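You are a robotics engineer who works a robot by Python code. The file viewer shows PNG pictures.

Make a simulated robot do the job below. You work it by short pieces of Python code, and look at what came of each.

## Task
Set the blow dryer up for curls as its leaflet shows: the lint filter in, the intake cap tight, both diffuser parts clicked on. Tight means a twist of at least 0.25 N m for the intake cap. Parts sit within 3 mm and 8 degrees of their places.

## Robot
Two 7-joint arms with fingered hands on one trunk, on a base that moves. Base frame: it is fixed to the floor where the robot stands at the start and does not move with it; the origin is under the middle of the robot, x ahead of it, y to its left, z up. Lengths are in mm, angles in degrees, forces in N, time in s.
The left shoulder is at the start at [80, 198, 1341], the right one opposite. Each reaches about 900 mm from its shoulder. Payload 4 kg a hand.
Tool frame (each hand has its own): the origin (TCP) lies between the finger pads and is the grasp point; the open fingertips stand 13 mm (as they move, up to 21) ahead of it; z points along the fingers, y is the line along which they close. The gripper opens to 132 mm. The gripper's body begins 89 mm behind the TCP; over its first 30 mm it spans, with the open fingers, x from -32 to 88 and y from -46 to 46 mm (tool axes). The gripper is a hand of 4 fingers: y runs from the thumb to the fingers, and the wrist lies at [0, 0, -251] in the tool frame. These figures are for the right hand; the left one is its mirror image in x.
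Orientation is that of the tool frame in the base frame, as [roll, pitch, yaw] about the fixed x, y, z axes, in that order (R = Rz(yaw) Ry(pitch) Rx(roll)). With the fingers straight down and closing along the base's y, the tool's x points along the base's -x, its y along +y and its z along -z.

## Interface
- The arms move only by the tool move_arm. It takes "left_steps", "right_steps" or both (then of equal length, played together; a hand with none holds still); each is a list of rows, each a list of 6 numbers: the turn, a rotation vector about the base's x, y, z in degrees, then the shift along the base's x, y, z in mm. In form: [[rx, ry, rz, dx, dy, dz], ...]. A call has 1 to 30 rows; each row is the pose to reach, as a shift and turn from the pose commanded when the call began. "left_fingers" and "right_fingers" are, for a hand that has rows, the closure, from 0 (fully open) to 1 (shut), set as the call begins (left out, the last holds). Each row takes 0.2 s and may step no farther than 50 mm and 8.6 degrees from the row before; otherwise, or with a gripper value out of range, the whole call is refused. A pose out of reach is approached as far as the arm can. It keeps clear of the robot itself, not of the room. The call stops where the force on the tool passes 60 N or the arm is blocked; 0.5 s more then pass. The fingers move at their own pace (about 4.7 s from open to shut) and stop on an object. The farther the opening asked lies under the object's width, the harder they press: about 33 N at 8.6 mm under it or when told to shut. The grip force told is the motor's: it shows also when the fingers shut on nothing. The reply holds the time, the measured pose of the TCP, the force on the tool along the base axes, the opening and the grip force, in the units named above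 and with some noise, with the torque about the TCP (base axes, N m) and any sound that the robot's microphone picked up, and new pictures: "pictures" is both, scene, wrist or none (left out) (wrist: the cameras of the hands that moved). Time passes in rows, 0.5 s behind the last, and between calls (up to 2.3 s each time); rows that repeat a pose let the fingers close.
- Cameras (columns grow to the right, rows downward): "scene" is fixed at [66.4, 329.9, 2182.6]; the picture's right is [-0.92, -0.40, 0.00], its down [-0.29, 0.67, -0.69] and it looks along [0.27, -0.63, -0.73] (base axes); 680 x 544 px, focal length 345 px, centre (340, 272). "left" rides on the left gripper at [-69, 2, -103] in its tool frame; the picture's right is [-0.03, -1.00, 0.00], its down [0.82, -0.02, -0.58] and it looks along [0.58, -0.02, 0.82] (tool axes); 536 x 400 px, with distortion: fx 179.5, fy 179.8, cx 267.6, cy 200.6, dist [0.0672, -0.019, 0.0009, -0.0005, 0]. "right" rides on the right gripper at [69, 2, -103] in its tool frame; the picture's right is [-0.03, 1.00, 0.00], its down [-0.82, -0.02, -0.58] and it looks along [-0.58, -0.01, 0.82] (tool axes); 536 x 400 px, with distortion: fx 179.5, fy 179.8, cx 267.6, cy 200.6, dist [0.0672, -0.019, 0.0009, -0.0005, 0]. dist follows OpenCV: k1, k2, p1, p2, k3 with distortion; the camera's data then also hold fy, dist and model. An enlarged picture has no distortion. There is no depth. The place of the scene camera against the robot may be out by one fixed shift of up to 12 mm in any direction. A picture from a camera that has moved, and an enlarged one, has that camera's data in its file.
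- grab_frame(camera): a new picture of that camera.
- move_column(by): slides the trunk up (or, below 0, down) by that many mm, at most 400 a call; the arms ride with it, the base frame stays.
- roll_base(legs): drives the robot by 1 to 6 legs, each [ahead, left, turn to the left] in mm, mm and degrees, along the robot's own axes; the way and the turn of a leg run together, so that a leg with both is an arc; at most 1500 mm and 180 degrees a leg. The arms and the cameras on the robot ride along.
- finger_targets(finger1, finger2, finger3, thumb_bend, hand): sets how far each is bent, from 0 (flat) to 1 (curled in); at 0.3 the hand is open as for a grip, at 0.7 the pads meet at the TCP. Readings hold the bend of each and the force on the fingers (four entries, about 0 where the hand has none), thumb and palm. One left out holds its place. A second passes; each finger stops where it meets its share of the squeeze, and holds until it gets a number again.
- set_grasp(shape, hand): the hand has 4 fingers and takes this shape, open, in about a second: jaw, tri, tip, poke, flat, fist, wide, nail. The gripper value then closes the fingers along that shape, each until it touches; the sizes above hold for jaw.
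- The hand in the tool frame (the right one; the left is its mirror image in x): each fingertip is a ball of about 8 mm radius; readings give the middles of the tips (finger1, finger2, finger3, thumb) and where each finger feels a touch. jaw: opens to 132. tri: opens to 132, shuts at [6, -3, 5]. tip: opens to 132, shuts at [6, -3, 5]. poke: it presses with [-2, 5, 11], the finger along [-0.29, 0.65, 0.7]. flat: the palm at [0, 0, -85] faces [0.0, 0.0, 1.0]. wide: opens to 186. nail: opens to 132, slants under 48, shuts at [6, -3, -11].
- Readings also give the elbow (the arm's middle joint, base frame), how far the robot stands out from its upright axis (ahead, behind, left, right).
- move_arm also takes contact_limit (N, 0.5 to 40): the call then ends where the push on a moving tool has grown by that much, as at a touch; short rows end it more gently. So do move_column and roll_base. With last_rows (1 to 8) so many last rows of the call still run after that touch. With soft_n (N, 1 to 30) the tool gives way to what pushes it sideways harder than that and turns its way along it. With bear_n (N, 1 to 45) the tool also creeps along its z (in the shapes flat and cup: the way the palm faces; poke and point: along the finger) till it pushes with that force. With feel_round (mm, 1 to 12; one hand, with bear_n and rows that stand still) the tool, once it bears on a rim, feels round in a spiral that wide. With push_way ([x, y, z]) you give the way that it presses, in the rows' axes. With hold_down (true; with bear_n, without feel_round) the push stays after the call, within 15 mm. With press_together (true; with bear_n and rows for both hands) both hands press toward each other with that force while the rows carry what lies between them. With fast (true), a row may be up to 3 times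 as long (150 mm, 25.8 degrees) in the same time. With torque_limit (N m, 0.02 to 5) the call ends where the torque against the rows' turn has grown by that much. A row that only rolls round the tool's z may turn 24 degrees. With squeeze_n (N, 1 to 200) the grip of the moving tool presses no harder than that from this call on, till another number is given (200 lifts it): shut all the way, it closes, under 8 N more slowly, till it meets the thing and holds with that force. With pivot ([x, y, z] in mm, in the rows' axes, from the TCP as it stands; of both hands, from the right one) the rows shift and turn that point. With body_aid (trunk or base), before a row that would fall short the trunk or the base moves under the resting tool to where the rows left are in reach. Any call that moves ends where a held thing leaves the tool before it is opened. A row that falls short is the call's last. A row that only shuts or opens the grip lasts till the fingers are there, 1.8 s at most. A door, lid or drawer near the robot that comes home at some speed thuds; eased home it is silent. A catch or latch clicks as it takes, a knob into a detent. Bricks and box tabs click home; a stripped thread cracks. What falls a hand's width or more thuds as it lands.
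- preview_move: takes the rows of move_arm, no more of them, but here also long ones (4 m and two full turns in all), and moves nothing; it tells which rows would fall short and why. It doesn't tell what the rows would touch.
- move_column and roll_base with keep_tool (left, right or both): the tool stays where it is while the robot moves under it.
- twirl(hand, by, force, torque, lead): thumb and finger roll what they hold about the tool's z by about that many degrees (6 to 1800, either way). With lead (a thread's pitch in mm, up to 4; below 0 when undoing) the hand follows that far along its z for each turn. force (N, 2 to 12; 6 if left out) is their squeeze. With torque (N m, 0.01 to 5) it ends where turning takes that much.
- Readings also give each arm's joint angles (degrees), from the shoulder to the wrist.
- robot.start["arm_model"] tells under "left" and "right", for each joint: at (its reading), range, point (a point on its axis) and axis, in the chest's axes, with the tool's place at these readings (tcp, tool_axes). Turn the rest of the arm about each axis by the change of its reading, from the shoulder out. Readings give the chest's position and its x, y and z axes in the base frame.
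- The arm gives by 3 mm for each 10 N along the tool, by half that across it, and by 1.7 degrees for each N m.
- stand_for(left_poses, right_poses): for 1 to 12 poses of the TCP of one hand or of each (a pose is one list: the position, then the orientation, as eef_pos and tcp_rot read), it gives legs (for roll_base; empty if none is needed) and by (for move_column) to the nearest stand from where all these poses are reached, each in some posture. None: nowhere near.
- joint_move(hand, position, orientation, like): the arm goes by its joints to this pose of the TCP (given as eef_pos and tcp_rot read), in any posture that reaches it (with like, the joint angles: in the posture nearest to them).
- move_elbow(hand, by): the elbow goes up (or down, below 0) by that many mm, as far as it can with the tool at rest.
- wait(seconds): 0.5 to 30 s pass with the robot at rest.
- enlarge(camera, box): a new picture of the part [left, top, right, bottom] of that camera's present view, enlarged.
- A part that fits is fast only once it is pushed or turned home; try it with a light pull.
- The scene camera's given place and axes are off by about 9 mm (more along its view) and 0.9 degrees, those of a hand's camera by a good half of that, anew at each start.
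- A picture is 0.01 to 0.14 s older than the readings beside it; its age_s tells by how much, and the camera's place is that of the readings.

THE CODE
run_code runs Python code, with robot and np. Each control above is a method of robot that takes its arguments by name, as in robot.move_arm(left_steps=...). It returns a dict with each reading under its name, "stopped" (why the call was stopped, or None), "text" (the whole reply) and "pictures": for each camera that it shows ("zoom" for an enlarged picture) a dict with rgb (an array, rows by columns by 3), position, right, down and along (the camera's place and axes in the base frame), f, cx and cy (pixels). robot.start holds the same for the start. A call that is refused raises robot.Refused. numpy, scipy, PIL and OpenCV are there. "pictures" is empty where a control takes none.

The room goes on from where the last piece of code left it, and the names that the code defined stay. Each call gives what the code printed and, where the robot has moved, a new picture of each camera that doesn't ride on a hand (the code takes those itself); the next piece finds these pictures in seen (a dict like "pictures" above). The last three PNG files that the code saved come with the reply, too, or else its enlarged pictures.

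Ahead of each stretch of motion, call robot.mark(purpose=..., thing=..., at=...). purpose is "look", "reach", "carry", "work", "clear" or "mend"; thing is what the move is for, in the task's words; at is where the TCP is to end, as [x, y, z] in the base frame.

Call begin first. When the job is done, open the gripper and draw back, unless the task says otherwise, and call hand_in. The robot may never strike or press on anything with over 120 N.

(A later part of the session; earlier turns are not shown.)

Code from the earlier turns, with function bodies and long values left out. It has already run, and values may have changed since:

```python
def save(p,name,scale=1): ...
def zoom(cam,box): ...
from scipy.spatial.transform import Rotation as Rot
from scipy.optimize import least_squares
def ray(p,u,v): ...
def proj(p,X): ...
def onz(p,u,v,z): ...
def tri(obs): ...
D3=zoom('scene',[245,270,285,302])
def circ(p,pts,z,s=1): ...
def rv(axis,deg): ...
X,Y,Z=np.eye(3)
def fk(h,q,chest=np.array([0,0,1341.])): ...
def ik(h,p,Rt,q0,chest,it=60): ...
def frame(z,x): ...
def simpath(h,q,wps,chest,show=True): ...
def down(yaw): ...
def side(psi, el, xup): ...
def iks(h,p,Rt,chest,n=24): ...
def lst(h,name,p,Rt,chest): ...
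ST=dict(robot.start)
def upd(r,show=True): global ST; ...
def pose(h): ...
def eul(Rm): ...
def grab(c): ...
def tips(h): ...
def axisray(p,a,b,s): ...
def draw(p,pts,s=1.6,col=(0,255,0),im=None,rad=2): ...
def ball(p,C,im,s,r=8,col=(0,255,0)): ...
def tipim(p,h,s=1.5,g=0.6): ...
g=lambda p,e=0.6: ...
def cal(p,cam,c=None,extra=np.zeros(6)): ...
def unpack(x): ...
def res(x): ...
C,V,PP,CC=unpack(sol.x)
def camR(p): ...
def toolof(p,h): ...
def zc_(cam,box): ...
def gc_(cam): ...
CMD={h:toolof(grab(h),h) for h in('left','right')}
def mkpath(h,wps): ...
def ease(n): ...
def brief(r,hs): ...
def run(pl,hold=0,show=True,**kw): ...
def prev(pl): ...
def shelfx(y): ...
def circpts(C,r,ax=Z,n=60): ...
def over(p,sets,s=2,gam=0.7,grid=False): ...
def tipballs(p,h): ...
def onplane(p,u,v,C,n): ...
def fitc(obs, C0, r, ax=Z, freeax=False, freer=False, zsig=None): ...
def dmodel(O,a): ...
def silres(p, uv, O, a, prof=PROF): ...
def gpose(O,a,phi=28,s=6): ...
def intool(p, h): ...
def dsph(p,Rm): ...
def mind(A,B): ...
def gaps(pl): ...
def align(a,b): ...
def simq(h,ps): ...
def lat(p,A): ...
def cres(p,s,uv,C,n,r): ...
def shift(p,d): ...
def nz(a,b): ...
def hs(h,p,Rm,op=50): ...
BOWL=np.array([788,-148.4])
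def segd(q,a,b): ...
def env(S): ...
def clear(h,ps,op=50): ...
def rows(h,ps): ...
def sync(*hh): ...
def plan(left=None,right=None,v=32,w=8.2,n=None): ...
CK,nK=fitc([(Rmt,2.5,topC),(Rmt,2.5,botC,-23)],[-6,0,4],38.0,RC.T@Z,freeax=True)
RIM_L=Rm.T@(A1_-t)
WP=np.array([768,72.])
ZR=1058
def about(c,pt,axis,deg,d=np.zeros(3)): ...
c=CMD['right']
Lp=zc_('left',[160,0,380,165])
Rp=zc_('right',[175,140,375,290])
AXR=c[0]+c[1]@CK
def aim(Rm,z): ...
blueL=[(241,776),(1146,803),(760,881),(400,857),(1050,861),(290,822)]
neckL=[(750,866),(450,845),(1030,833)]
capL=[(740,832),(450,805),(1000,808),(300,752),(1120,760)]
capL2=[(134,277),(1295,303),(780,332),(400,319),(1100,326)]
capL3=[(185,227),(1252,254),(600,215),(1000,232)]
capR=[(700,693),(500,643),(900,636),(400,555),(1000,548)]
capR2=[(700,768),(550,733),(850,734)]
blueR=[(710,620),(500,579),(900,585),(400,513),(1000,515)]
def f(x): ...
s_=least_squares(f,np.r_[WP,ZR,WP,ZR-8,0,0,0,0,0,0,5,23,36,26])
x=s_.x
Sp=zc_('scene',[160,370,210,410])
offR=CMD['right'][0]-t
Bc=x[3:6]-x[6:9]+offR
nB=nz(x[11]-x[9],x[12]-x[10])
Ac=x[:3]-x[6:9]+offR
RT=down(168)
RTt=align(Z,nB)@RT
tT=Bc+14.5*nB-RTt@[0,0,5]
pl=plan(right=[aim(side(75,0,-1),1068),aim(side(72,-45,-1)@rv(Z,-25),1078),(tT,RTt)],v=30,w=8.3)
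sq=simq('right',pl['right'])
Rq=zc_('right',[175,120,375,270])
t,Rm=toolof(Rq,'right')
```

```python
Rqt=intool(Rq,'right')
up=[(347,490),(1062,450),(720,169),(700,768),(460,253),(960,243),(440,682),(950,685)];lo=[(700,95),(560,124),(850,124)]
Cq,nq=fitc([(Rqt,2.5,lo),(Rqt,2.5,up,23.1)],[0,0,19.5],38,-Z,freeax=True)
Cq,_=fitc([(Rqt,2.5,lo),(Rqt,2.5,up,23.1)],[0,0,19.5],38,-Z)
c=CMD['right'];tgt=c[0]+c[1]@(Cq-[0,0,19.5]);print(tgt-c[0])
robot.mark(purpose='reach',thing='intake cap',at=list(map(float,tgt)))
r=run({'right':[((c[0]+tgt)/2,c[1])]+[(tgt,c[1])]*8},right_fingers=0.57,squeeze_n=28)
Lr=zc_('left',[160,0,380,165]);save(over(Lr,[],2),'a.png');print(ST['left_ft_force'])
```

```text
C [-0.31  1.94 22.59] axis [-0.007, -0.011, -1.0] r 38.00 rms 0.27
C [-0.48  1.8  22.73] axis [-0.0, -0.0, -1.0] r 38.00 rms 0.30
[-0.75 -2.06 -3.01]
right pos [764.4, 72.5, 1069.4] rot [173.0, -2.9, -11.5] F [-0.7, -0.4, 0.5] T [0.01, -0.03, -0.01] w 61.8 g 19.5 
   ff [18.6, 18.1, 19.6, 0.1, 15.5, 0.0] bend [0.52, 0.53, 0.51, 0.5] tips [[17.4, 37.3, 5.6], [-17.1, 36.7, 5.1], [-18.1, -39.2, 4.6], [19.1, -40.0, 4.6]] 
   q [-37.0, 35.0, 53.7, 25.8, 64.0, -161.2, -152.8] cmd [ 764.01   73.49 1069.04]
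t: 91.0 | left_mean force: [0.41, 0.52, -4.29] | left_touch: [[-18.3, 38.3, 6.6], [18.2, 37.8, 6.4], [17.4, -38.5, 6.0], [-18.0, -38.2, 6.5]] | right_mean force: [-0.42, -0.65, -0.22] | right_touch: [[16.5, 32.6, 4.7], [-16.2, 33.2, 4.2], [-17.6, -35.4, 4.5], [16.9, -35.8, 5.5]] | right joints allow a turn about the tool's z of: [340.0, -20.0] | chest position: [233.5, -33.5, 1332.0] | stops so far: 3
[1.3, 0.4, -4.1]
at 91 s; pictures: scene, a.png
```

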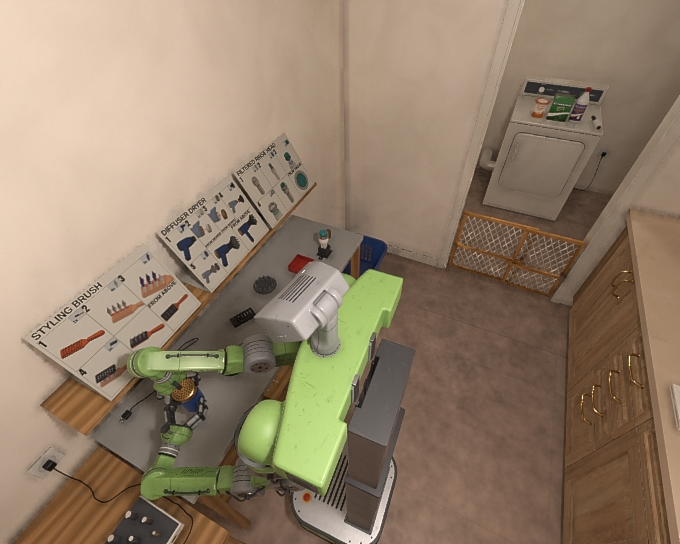

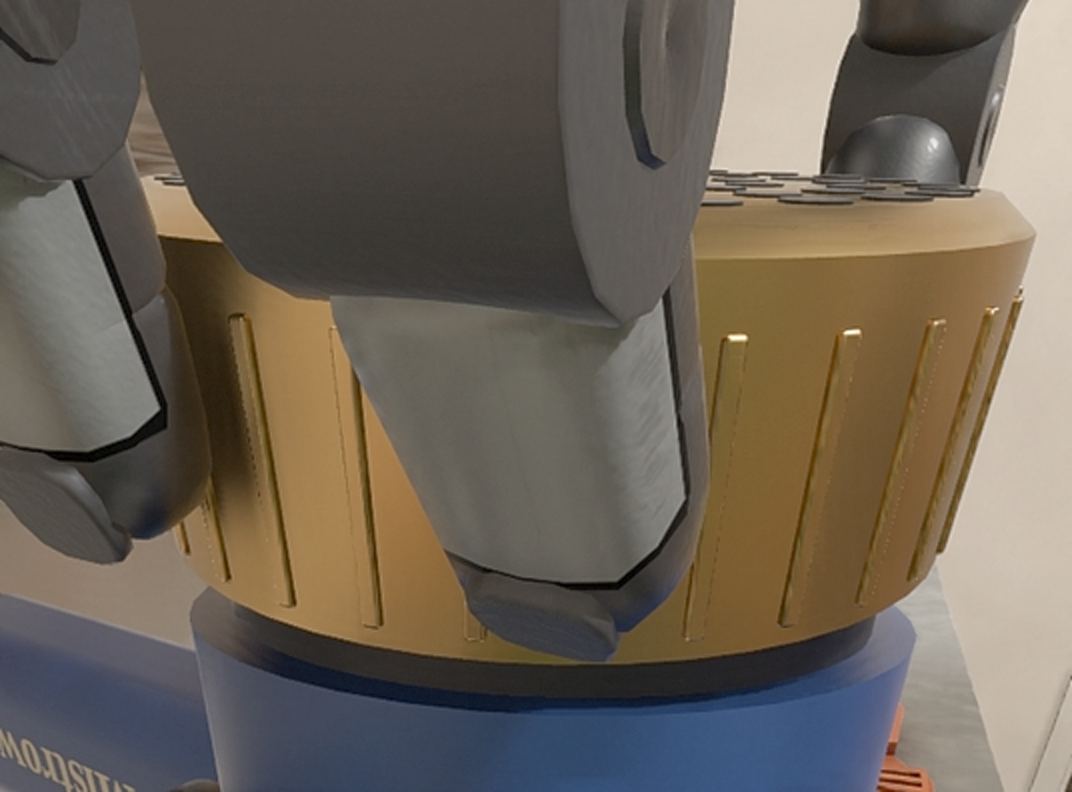

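```python
c=CMD['right'];pv=c[0]+c[1]@[0,-1,16]
tgt=pv-RT@[0,-1,16]-2.5*Z
robot.mark(purpose='work',thing='intake cap',at=list(map(float,tgt)))
r=run(plan(right=[(tgt,RT)],v=5,w=2.5))
Lr=zc_('left',[160,0,380,165]);save(over(Lr,[],2),'a.png');print(ST['left_ft_force'])
if np.linalg.norm(r['right_ft_force'])<8:
    cc=CMD['right']
    r=run({'right':[cc]*4},bear_n=5)
    Lr=zc_('left',[160,0,380,165]);save(over(Lr,[],2.5),'b.png');print(ST['left_ft_force'])
```

```text
right pos [764.0, 71.4, 1068.1] rot [179.8, 0.3, -11.6] F [0.5, -0.5, -0.1] T [0.02, -0.04, -0.01] w 61.8 g 19.4 
   ff [18.7, 17.3, 19.4, 0.0, 15.5, 0.0] bend [0.52, 0.53, 0.51, 0.5] tips [[17.4, 37.3, 5.6], [-17.1, 36.7, 5.1], [-18.1, -39.2, 4.6], [19.1, -40.0, 4.6]] 
   q [-33.8, 30.8, 56.8, 28.7, 69.1, -158.3, -155.4] cmd [ 764.48   71.46 1066.56]
t: 92.3 | left_touch: [[-17.9, 38.0, 6.2], [17.2, 37.5, 6.2], [19.0, -38.0, 6.0], [-19.1, -38.3, 6.0]] | right_touch: [[17.0, 32.9, 5.0], [-16.0, 33.3, 5.4], [-16.4, -34.9, 5.2], [17.1, -36.0, 5.4]] | right joints allow a turn about the tool's z of: [340.0, -20.0] | chest position: [233.5, -33.6, 1332.0] | stops so far: 3
[0.3, 0.3, -4.0]
right pos [764.8, 71.2, 1062.1] rot [-179.9, 0.3, -11.8] F [-2.1, -1.8, 3.9] T [0.06, -0.01, 0.02] w 61.8 g 18.9 
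   ff [18.7, 17.6, 19.2, 0.1, 15.1, 0.1] bend [0.52, 0.53, 0.51, 0.5] tips [[17.4, 37.3, 5.6], [-17.1, 36.7, 5.1], [-18.1, -39.2, 4.6], [19.1, -40.0, 4.6]] 
   q [-33.7, 30.3, 56.1, 30.0, 68.6, -157.7, -156.0] cmd [ 762.65   72.05 1062.47]
t: 93.2 | left_mean force: [0.85, 0.71, -5.85] | left_touch: [[-18.2, 38.2, 6.1], [18.0, 38.0, 5.8], [17.9, -37.5, 5.7], [-19.5, -37.5, 6.4]] | right_mean force: [-0.76, -0.83, 1.31] | right_touch: [[16.6, 32.5, 4.9], [-15.9, 32.7, 5.0], [-17.5, -35.0, 5.0], [16.9, -36.7, 5.0]] | right joints allow a turn about the tool's z of: [340.0, -20.0] | chest position: [233.5, -33.7, 1332.0] | stops so far: 3
[2.2, 1.3, -7.7]
at 93 s; pictures: scene, a.png, b.png
```

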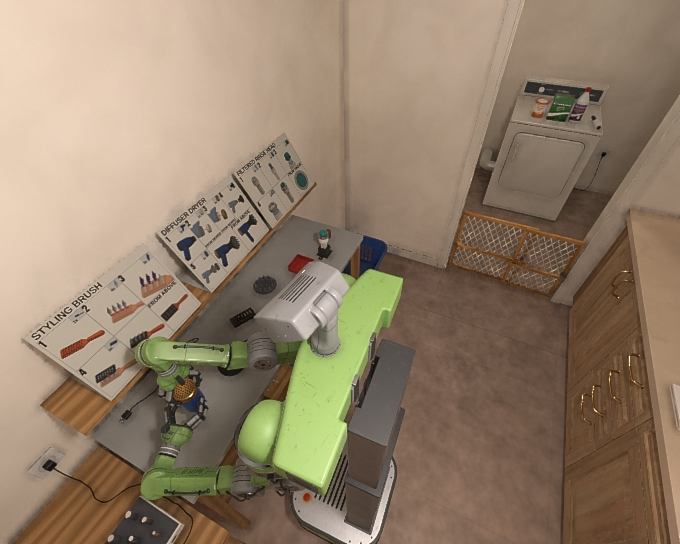

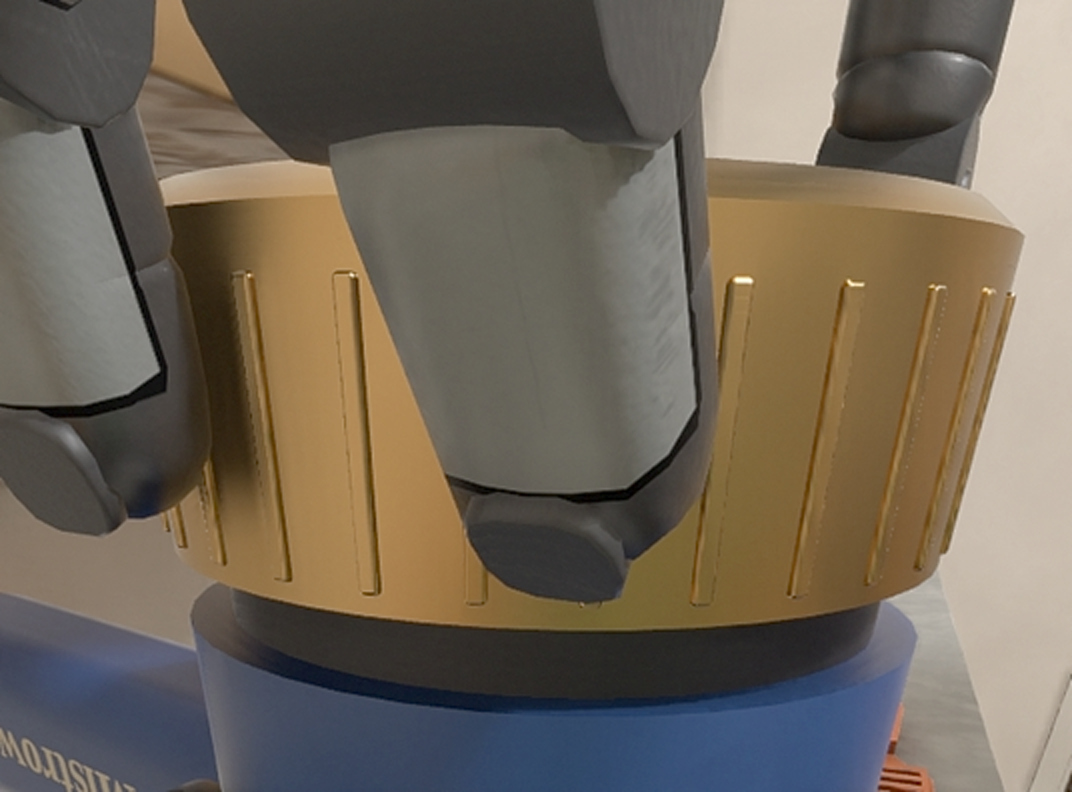

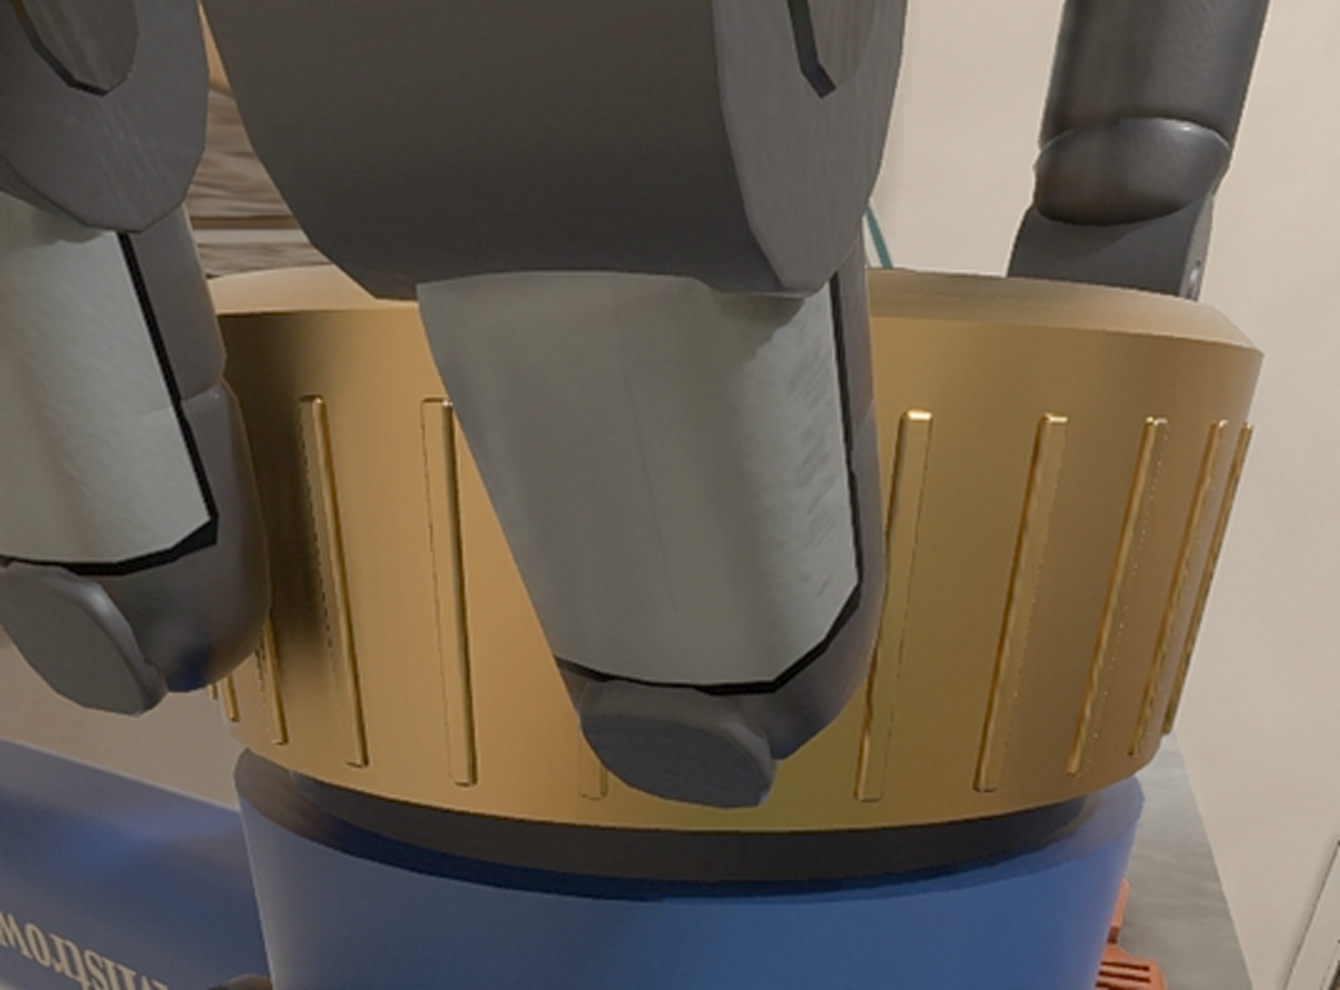

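```python
Rs=zc_('right',[175,120,375,270]);Rst=intool(Rs,'right')
save(over(Rst,[circpts([0,-1,19.5],38),circpts([0,-1,19.5-23.1],38)],2.5),'a.png')
def gapfit(p,blue,cap,s=2.5):
    q=intool(p,'left')
    A,_=fitc([(q,s,blue)],RIM_L+16*X,37.84,-X,zsig=50)
    f=lambda x:np.array(cres(q,s,cap,A-x[0]*X,-X,38));return least_squares(f,[3.]).x[0]
print(gapfit(Lr,[(234,780),(1143,795),(760,904),(400,870),(1050,868),(290,832)],[(800,830),(450,812),(1000,815)]))
```

```text
C [-48.75   0.31   5.89] axis [-1.0, 0.0, 0.0] r 37.84 rms 0.10
4.380088855010952
at 93 s; pictures: a.png
```

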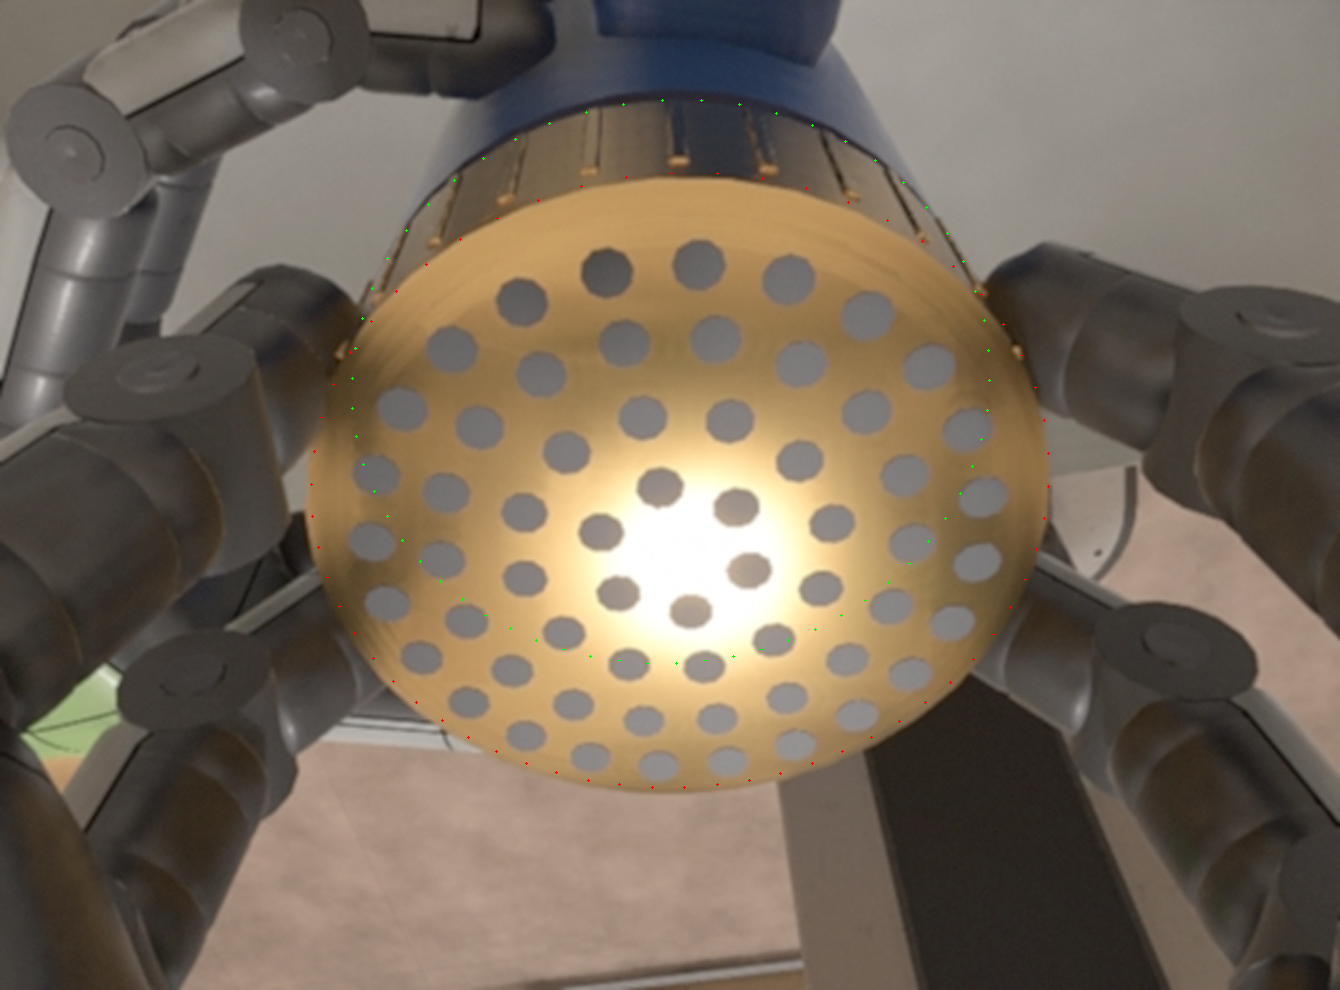

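```python
def screw(total,step,tl,bear=4,d=np.zeros(3)):
    c=CMD['right'];pt=c[0]+c[1]@[-0.5,-1.1,10];n=int(np.ceil(total/step))
    ps=[about(c,pt,c[1][:,2],total*(i+1)/n,np.array(d)*min(1,(i+1)/3)) for i in range(n)]
    robot.mark(purpose='work',thing='intake cap',at=list(map(float,ps[-1][0])))
    r=run({'right':ps},bear_n=bear,torque_limit=tl);print('left F',ST['left_ft_force'],'T',ST['left_torque']);return r
r=screw(176,8,0.25,d=[-0.5,-0.4,0])
Lt=zc_('left',[160,0,380,165]);save(over(Lt,[],2.5),'a.png')
```

```text
right pos [764.5, 72.1, 1060.5] rot [179.8, -0.5, 172.3] F [2.5, -1.3, 2.9] T [-0.09, -0.14, 0.08] w 61.8 g 20.1 
   ff [17.8, 17.2, 20.2, 0.0, 15.2, 0.0] bend [0.52, 0.53, 0.51, 0.5] tips [[17.4, 37.3, 5.6], [-17.1, 36.7, 5.1], [-18.1, -39.2, 4.6], [19.1, -40.0, 4.6]] 
   q [-33.6, 31.8, 72.8, 1.1, 50.2, -134.0, 1.2] cmd [ 763.97   71.45 1061.58]
t: 98.2 | left_touch: [[-18.1, 37.7, 6.6], [17.4, 37.8, 6.6], [18.7, -37.7, 4.4], [-17.8, -37.6, 6.9]] | right_touch: [[17.3, 32.6, 5.1], [-15.9, 32.7, 5.4], [-17.2, -35.6, 6.0], [17.1, -36.7, 5.1]] | right joints allow a turn about the tool's z of: [170.0, -190.0] | chest position: [233.3, -33.6, 1332.0] | stops so far: 3
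left F [-3.2, 0.5, -7.9] T [0.13, 0.01, -0.1]
at 98 s; pictures: scene, a.png
```

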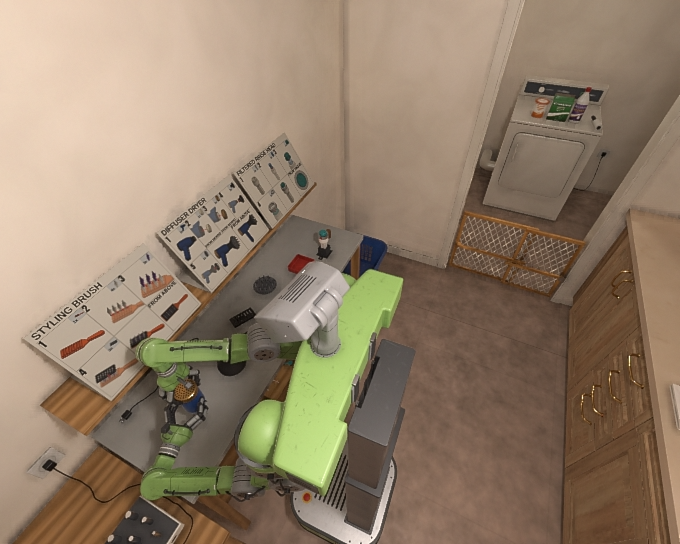

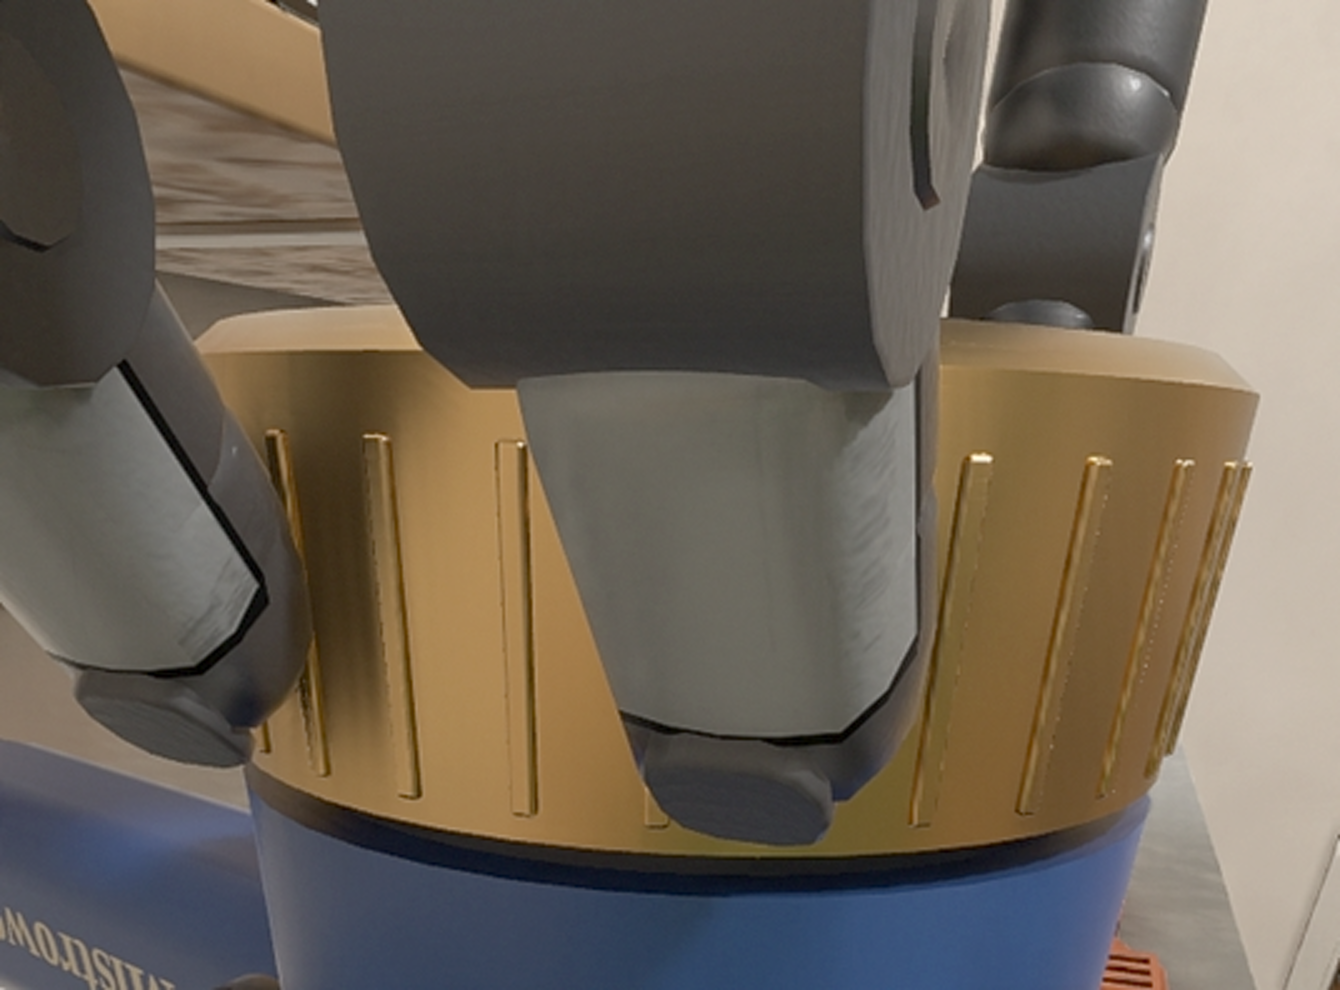

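```python
r=screw(162,5.4,0.28,d=[0.6,-0.3,0])
Lt=zc_('left',[160,0,380,165]);save(over(Lt,[],2.5),'a.png')
```

```text
right pos [765.6, 70.2, 1060.3] rot [179.7, 0.4, 10.5] F [-1.4, -0.4, 3.6] T [0.06, 0.02, 0.16] w 61.7 g 19.1 
   ff [19.1, 17.2, 20.5, 0.0, 14.0, 0.1] bend [0.52, 0.53, 0.51, 0.5] tips [[17.4, 37.3, 5.6], [-17.1, 36.7, 5.1], [-18.1, -39.2, 4.6], [19.1, -40.0, 4.6]] 
   q [-33.8, 31.8, 72.5, 1.1, 49.6, -134.1, 163.0] cmd [ 763.53   73.88 1059.22]
t: 104.7 | left_touch: [[-17.7, 38.2, 5.9], [18.2, 37.7, 6.5], [18.3, -37.7, 5.4], [-18.7, -38.1, 5.9]] | right_touch: [[17.2, 33.0, 4.8], [-15.7, 32.8, 4.9], [-17.4, -34.6, 5.3], [16.9, -36.0, 5.0]] | right joints allow a turn about the tool's z of: [0.0, -360.0] | chest position: [233.5, -33.5, 1332.0] | stops so far: 3
left F [1.8, 0.4, -8.0] T [-0.04, 0.19, -0.11]
at 105 s; pictures: scene, a.png
```

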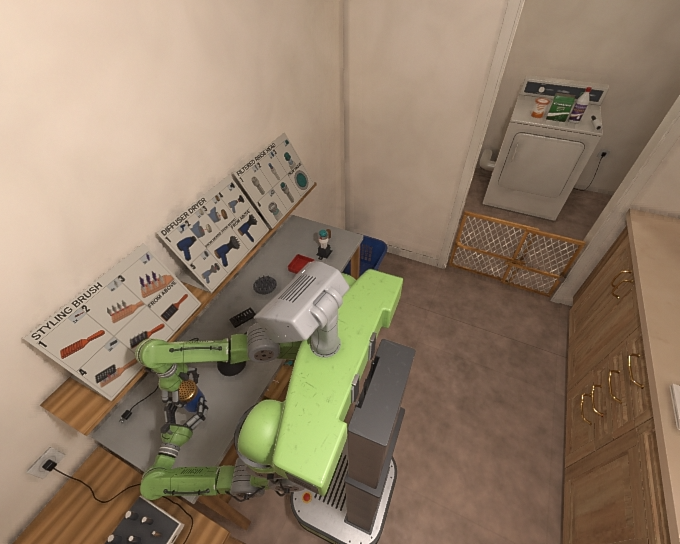

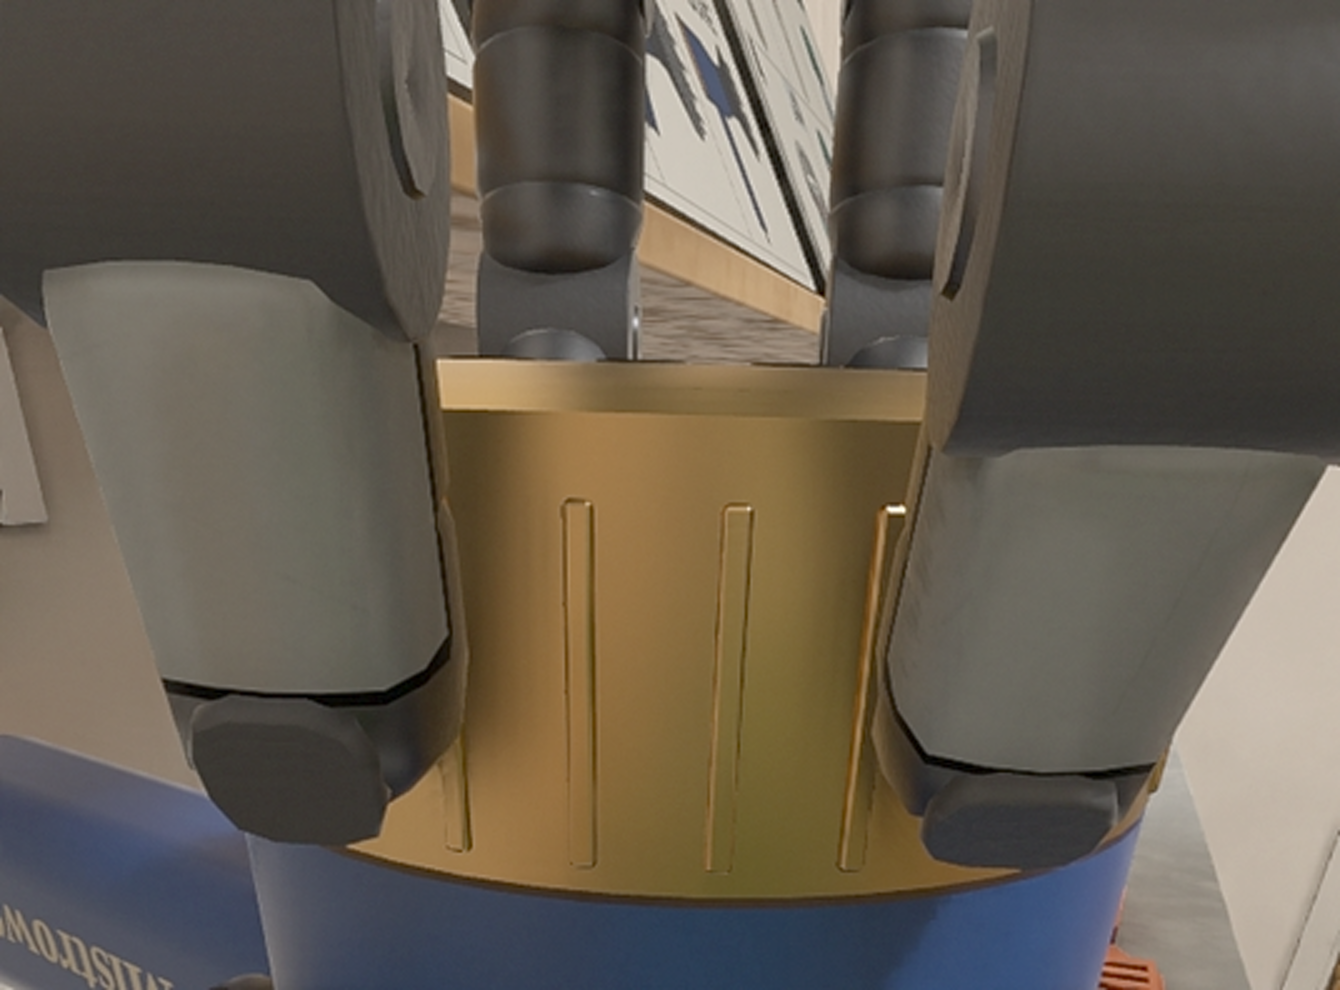

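```python
cl_=CMD['left'];ax=cl_[0]+cl_[1]@[-48.7,0.3,6.2]
ps=[about(cl_,ax,Z,a) for a in np.arange(2.5,30.1,2.5)]
print(simq('left',ps)[[0,5,-1]])
robot.mark(purpose='work',thing='intake cap',at=list(map(float,ps[-1][0])))
r=run({'left':ps},torque_limit=0.27);print('right F',ST['right_ft_force'],'T',ST['right_torque'],ST['right_tcp_rot'])
print('turned',np.degrees(Rot.from_matrix(pose('left')[1]@cl_[1].T).as_rotvec()))
Lt=zc_('left',[160,0,380,165]);save(over(Lt,[],2.5),'a.png')
```

```text
[[  22.   -7.   41.   51.  129. -116.   35.    0.  184.]
 [  22.  -20.   45.   62.  121.  -98.   28.    0.  148.]
 [  18.  -33.   47.   74.  112.  -75.   18.    0.  115.]]
left pos [763.4, 76.6, 993.3] rot [-41.0, 89.4, -100.2] F [-0.8, -0.6, -5.1] T [-0.04, 0.07, -0.09] w 69.2 g 19.7 
   ff [15.8, 16.6, 17.4, 0.1, 16.1, 0.0] bend [0.49, 0.49, 0.49, 0.49] tips [[-17.4, 41.1, 4.1], [18.5, 42.3, 5.5], [17.6, -43.2, 4.8], [-18.6, -43.3, 5.2]] 
   q [21.9, -20.9, 45.3, 63.9, 120.3, -97.0, 27.9] cmd [763.35  77.28 993.41]
t: 107.4 | left_touch: [[-17.3, 38.5, 6.0], [17.3, 38.1, 6.0], [17.9, -37.6, 4.9], [-18.8, -38.6, 4.7]] | right_touch: [[17.2, 32.6, 4.4], [-16.0, 33.9, 4.8], [-16.8, -34.6, 4.9], [17.0, -35.8, 4.6]] | left joints allow a turn about the tool's z of: [200.0, -160.0] | chest position: [233.4, -33.8, 1332.0] | stops so far: 3 | stopped in row 8 (left hand): the torque grew by the amount asked; the commanded pose is now the measured one
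right F [0.4, 0.6, -0.2] T [0.1, 0.01, 0.11] [179.9, 0.5, 11.3]
turned [ 0.01  0.34 15.8 ]
at 107 s; pictures: scene, a.png
```

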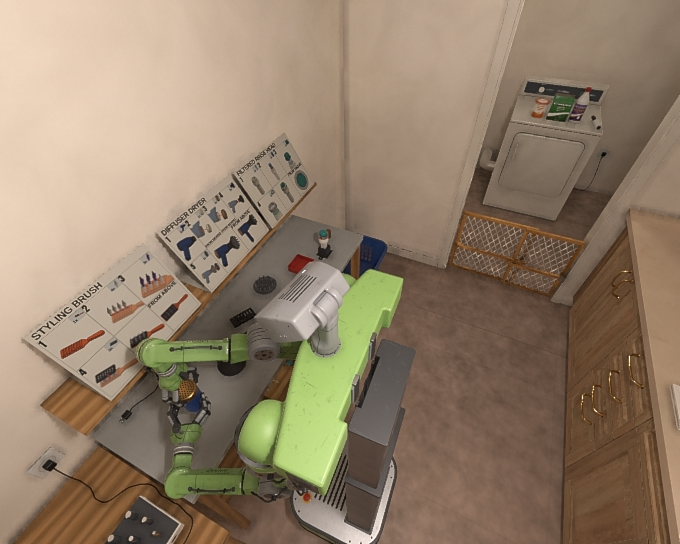

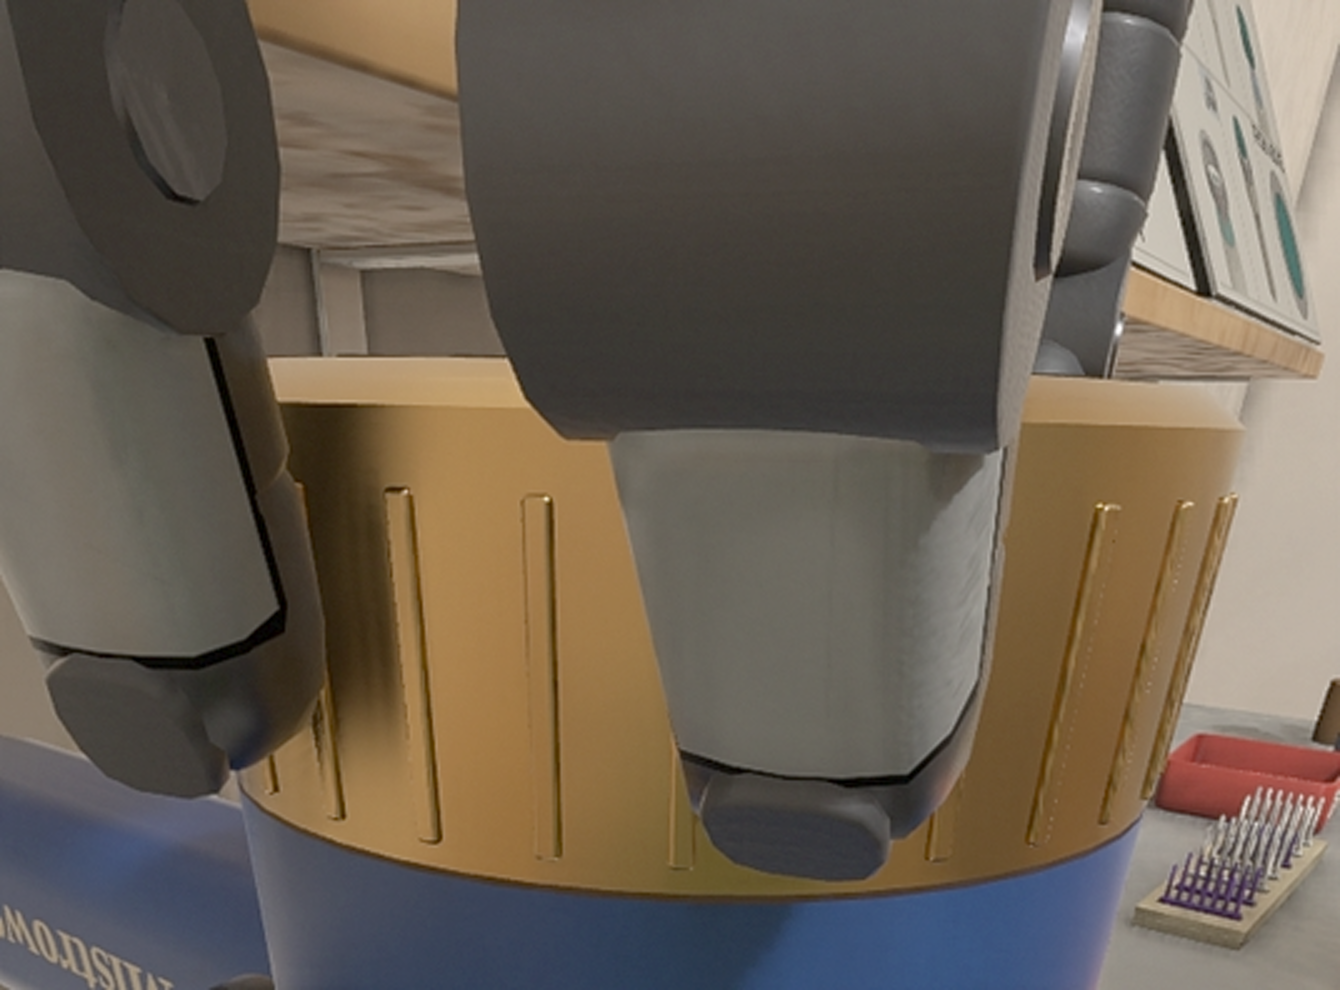

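```python
cl_=CMD['left'];ax=cl_[0]+cl_[1]@[-48.7,0.3,6.2]
ps=[about(cl_,ax,Z,a) for a in (1.1,2.2)]
r=run({'left':ps});print('right F',ST['right_ft_force'],'T',ST['right_torque'],ST['right_tcp_rot'])
Lu=zc_('left',[160,0,380,165]);save(over(Lu,[],2.5),'a.png')
Su=zc_('scene',[190,265,300,385]);save(over(Su,[circpts(CC[2,:3],CC[2,3]),circpts(CC[3,:3],CC[3,3])],1.6),'b.png')
```

```text
left pos [760.7, 76.6, 992.9] rot [-43.5, 89.4, -100.5] F [0.7, -0.6, -5.7] T [-0.03, 0.14, -0.44] w 69.1 g 20.1 
   ff [16.1, 16.6, 16.8, 0.1, 15.6, 0.1] bend [0.49, 0.49, 0.49, 0.49] tips [[-17.9, 42.7, 5.2], [18.5, 42.3, 5.5], [17.6, -43.2, 4.8], [-18.6, -43.3, 5.2]] 
   q [21.6, -22.9, 45.6, 65.6, 119.0, -94.1, 26.8] cmd [763.18  77.15 993.41]
t: 108.2 | left_touch: [[-17.7, 37.6, 6.1], [18.3, 37.8, 6.2], [17.5, -39.3, 5.2], [-18.9, -37.5, 4.4]] | right_touch: [[16.8, 33.3, 5.0], [-16.6, 33.3, 5.7], [-17.7, -34.9, 5.4], [15.3, -36.3, 6.2]] | left joints allow a turn about the tool's z of: [200.0, -160.0] | chest position: [233.0, -33.9, 1332.0] | stops so far: 3
right F [-0.8, 0.1, 1.2] T [0.07, -0.02, 0.45] [179.8, 0.4, 11.7]
at 108 s; pictures: scene, a.png, b.png
```

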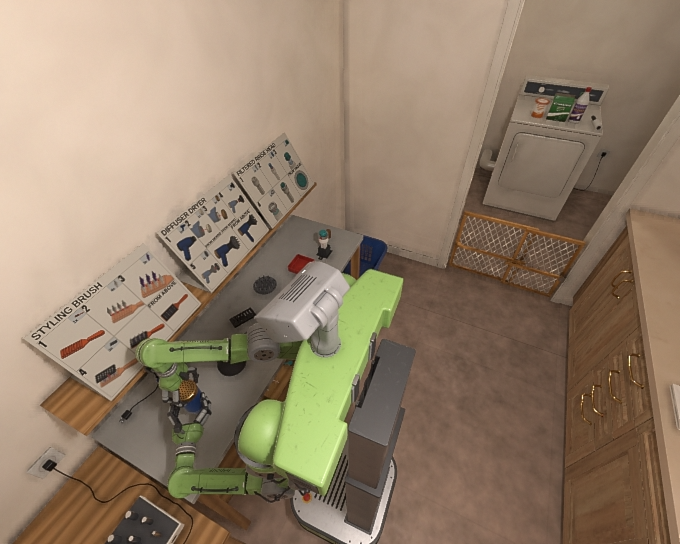

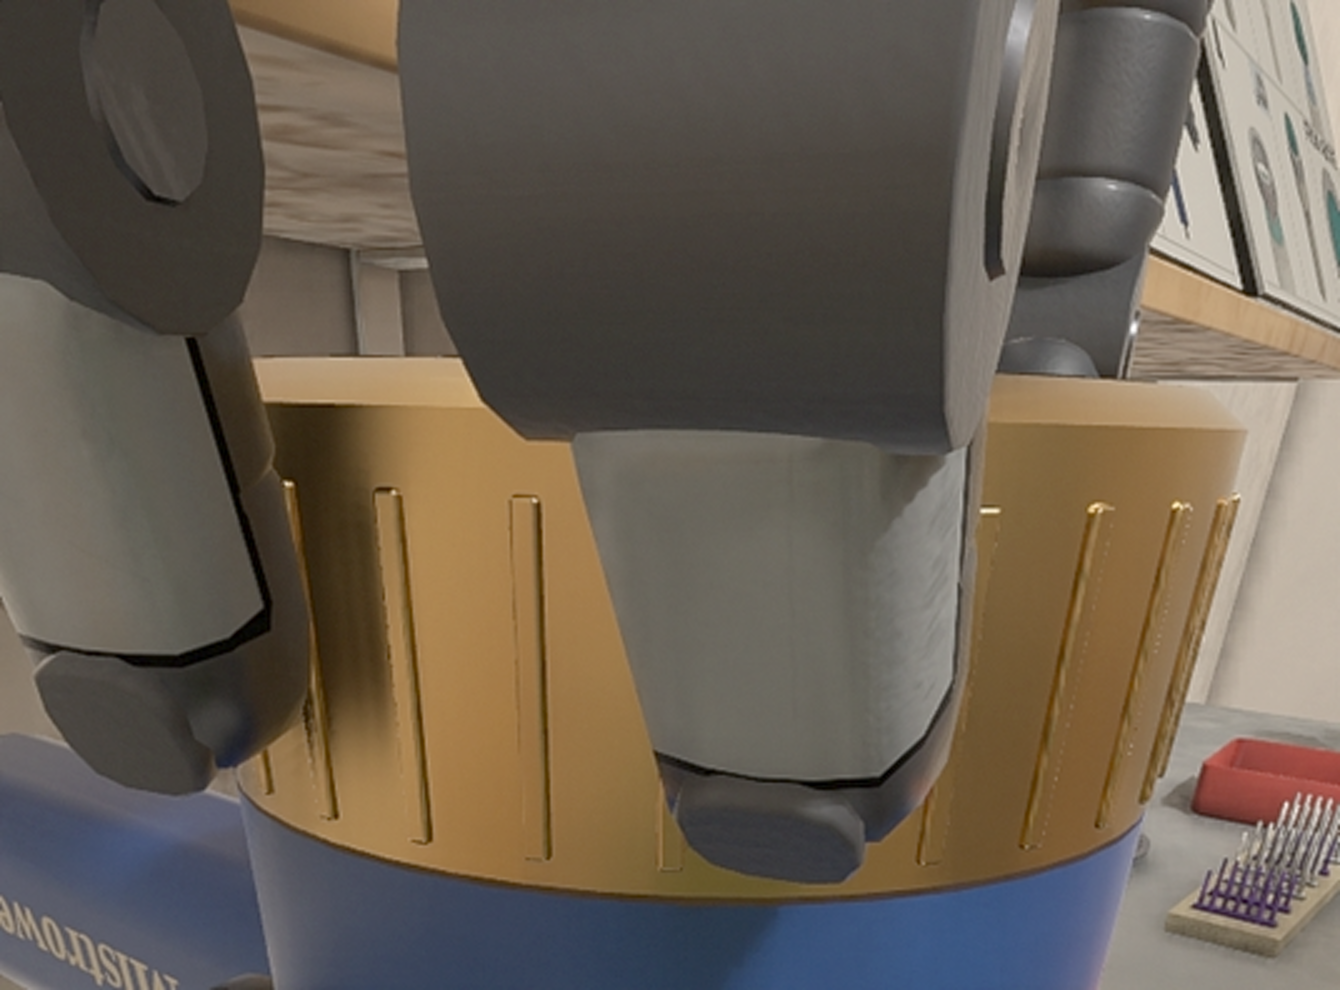

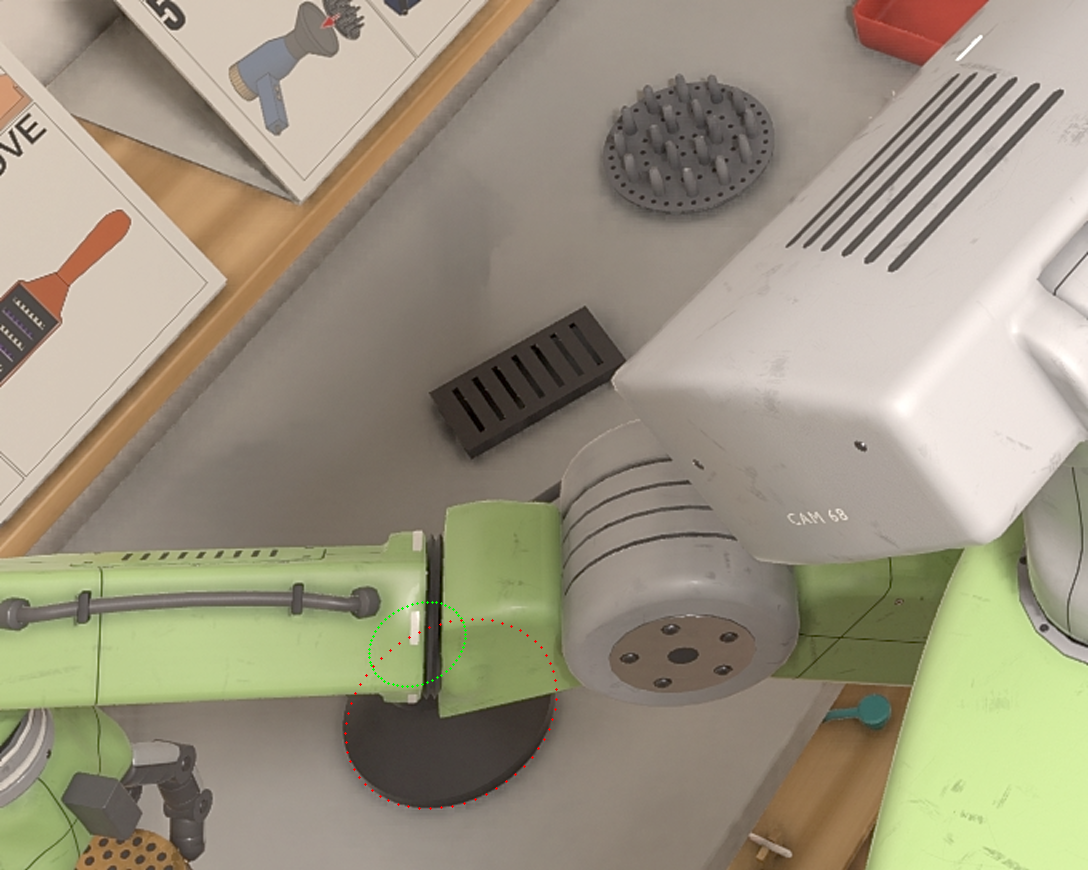

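```python
D3c=cal(D3,'scene')
pr_=[(238,450),(275,335),(440,215),(590,187),(760,230),(845,370),(790,510),(660,608),(500,642),(340,605)]
pins=[(398,205),(510,165),(624,167),(713,215),(752,290),(728,378),(652,455),(537,497),(418,493),(327,447),(293,368),(320,280)]
print(circ(D3c,pr_,858,1.6))
for z in (880,882,884): print(z,circ(D3c,pins,z,1.6)[:2])
cP=circ(D3c,pins,882,1.6)[0]
ang=np.array([np.degrees(np.arctan2(*(onz(D3c,u/1.6,v/1.6,882)[:2]-cP)[::-1])) for u,v in pins]);print(ang,np.angle(np.mean(np.exp(12j*np.radians(ang))),deg=True)/12)
```

```text
(array([ 882.15, -573.69]), np.float64(119.1), array([-0. ,  0.5, -0.2, -0.3,  0.2,  0.1, -0.3,  0.4,  0. , -0.4]))
880 (array([ 882.96, -575.33]), np.float64(89.2))
882 (array([ 881.7 , -573.94]), np.float64(89.1))
884 (array([ 880.44, -572.55]), np.float64(88.9))
[ -25.34  -55.55  -85.38 -116.1  -145.42 -175.27  154.82  124.66   94.23   64.44   35.      4.98] 4.590343875072213
at 108 s; pictures: none, as the robot has not moved
```

```python
RPl=side(-25.4,-58,-1);PL=np.array([881.8,-573.9,871.]);tPl=PL-RPl@[18,0,5]
c=CMD['right']
wps=[(c[0]+[0,-3,32],None,2),((790,-130,1075),side(-125,-90+1e-3,-1)),((815,-400,990),rv(Y,-20)@down(-62)),(tPl-38*RPl[:,2],RPl)]
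pr=[c]*3+plan(right=wps,v=42,w=8.4)['right']
NOZ_L=np.array([-48.7+147,0.3,6.2])
RB=side(-55,0,-1);RB=align(RB@-X,Z)@RB
tB=np.r_[BOWL,931+12]-RB@NOZ_L
cl_=CMD['left']
pleft=plan(left=[((775,-15,1030),RB),(tB,RB)],v=26)['left']
pl={'right':pr,'left':[cl_]*(len(pr)-len(pleft))+pleft}
sq=simq('right',pr);sl=simq('left',pleft)
print(len(pr),len(pleft),clear('right',pr,62),np.array(gaps(pl))[5:].min(0),sq[::3],sl[::3],[env(dsph(*a)) for a in pleft]);prev(pl)
```

```text
28 12 [(63, 195, 174), (63, 195, 174), (63, 195, 174), (68, 206, 181), (77, 226, 194), (74, 226, 178), (65, 224, 160), (51, 222, 147), (38, 219, 139), (26, 217, 136), (15, 213, 133), (7, 209, 132), (0, 201, 122), (-2, 192, 113), (-4, 181, 110), (-3, 168, 116), (0, 155, 131), (6, 141, 154), (14, 127, 171), (19, 113, 186), (25, 99, 205), (34, 87, 219), (45, 76, 235), (42, 66, 248), (37, 57, 261), (38, 51, 271), (40, 47, 279), (42, 45, 283)] [55  1 39] [[ -34.   32.   71.    2.   50. -135.  164.    0.  257.]
 [ -34.   33.   72.    2.   52. -137.  165.    0.  259.]
 [ -28.   26.   80.    6.   59. -146.  154.    0.  252.]
 [ -18.   16.   85.   14.   65. -153.  128.    0.  237.]
 [  -6.    9.   82.   27.   70. -159.  101.    0.  226.]
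 [   4.    5.   67.   53.   69. -159.   69.    0.  216.]
 [  16.    9.   42.   77.   64. -147.   28.    0.  230.]
 [  27.   18.   23.   81.   54. -127.  -15.    0.  256.]
 [  31.   28.   10.   74.   38. -103.  -54.    0.  283.]
 [  33.   33.    5.   69.   30.  -89.  -71.    0.  294.]] [[ 21. -23.  46.  66. 118. -92.  26.   0. 138.]
 [ 11. -28.  49.  72. 111. -79.  26.   0. 131.]
 [ -2. -29.  50.  74. 103. -62.  24.   0. 141.]
 [-14. -26.  51.  71.  95. -48.  22.   0. 158.]] [(68, 42, 139), (62, 48, 131), (54, 56, 119), (44, 66, 105), (37, 73, 90), (32, 78, 66), (29, 81, 43), (26, 84, 22), (24, 86, 7), (24, 86, 5), (23, 87, 6), (23, 87, 6)]
every row is in reach
left fingertips at the last pose, as now bent (base frame): [[821.0, -123.0, 1059.0], [821.0, -123.0, 1023.0], [751.0, -173.0, 1022.0], [751.0, -173.0, 1059.0]]
right fingertips at the last pose, as now bent (base frame): [[881.0, -535.0, 903.0], [908.0, -548.0, 922.0], [876.0, -617.0, 922.0], [847.0, -605.0, 903.0]]
at 108 s; pictures: scene
```

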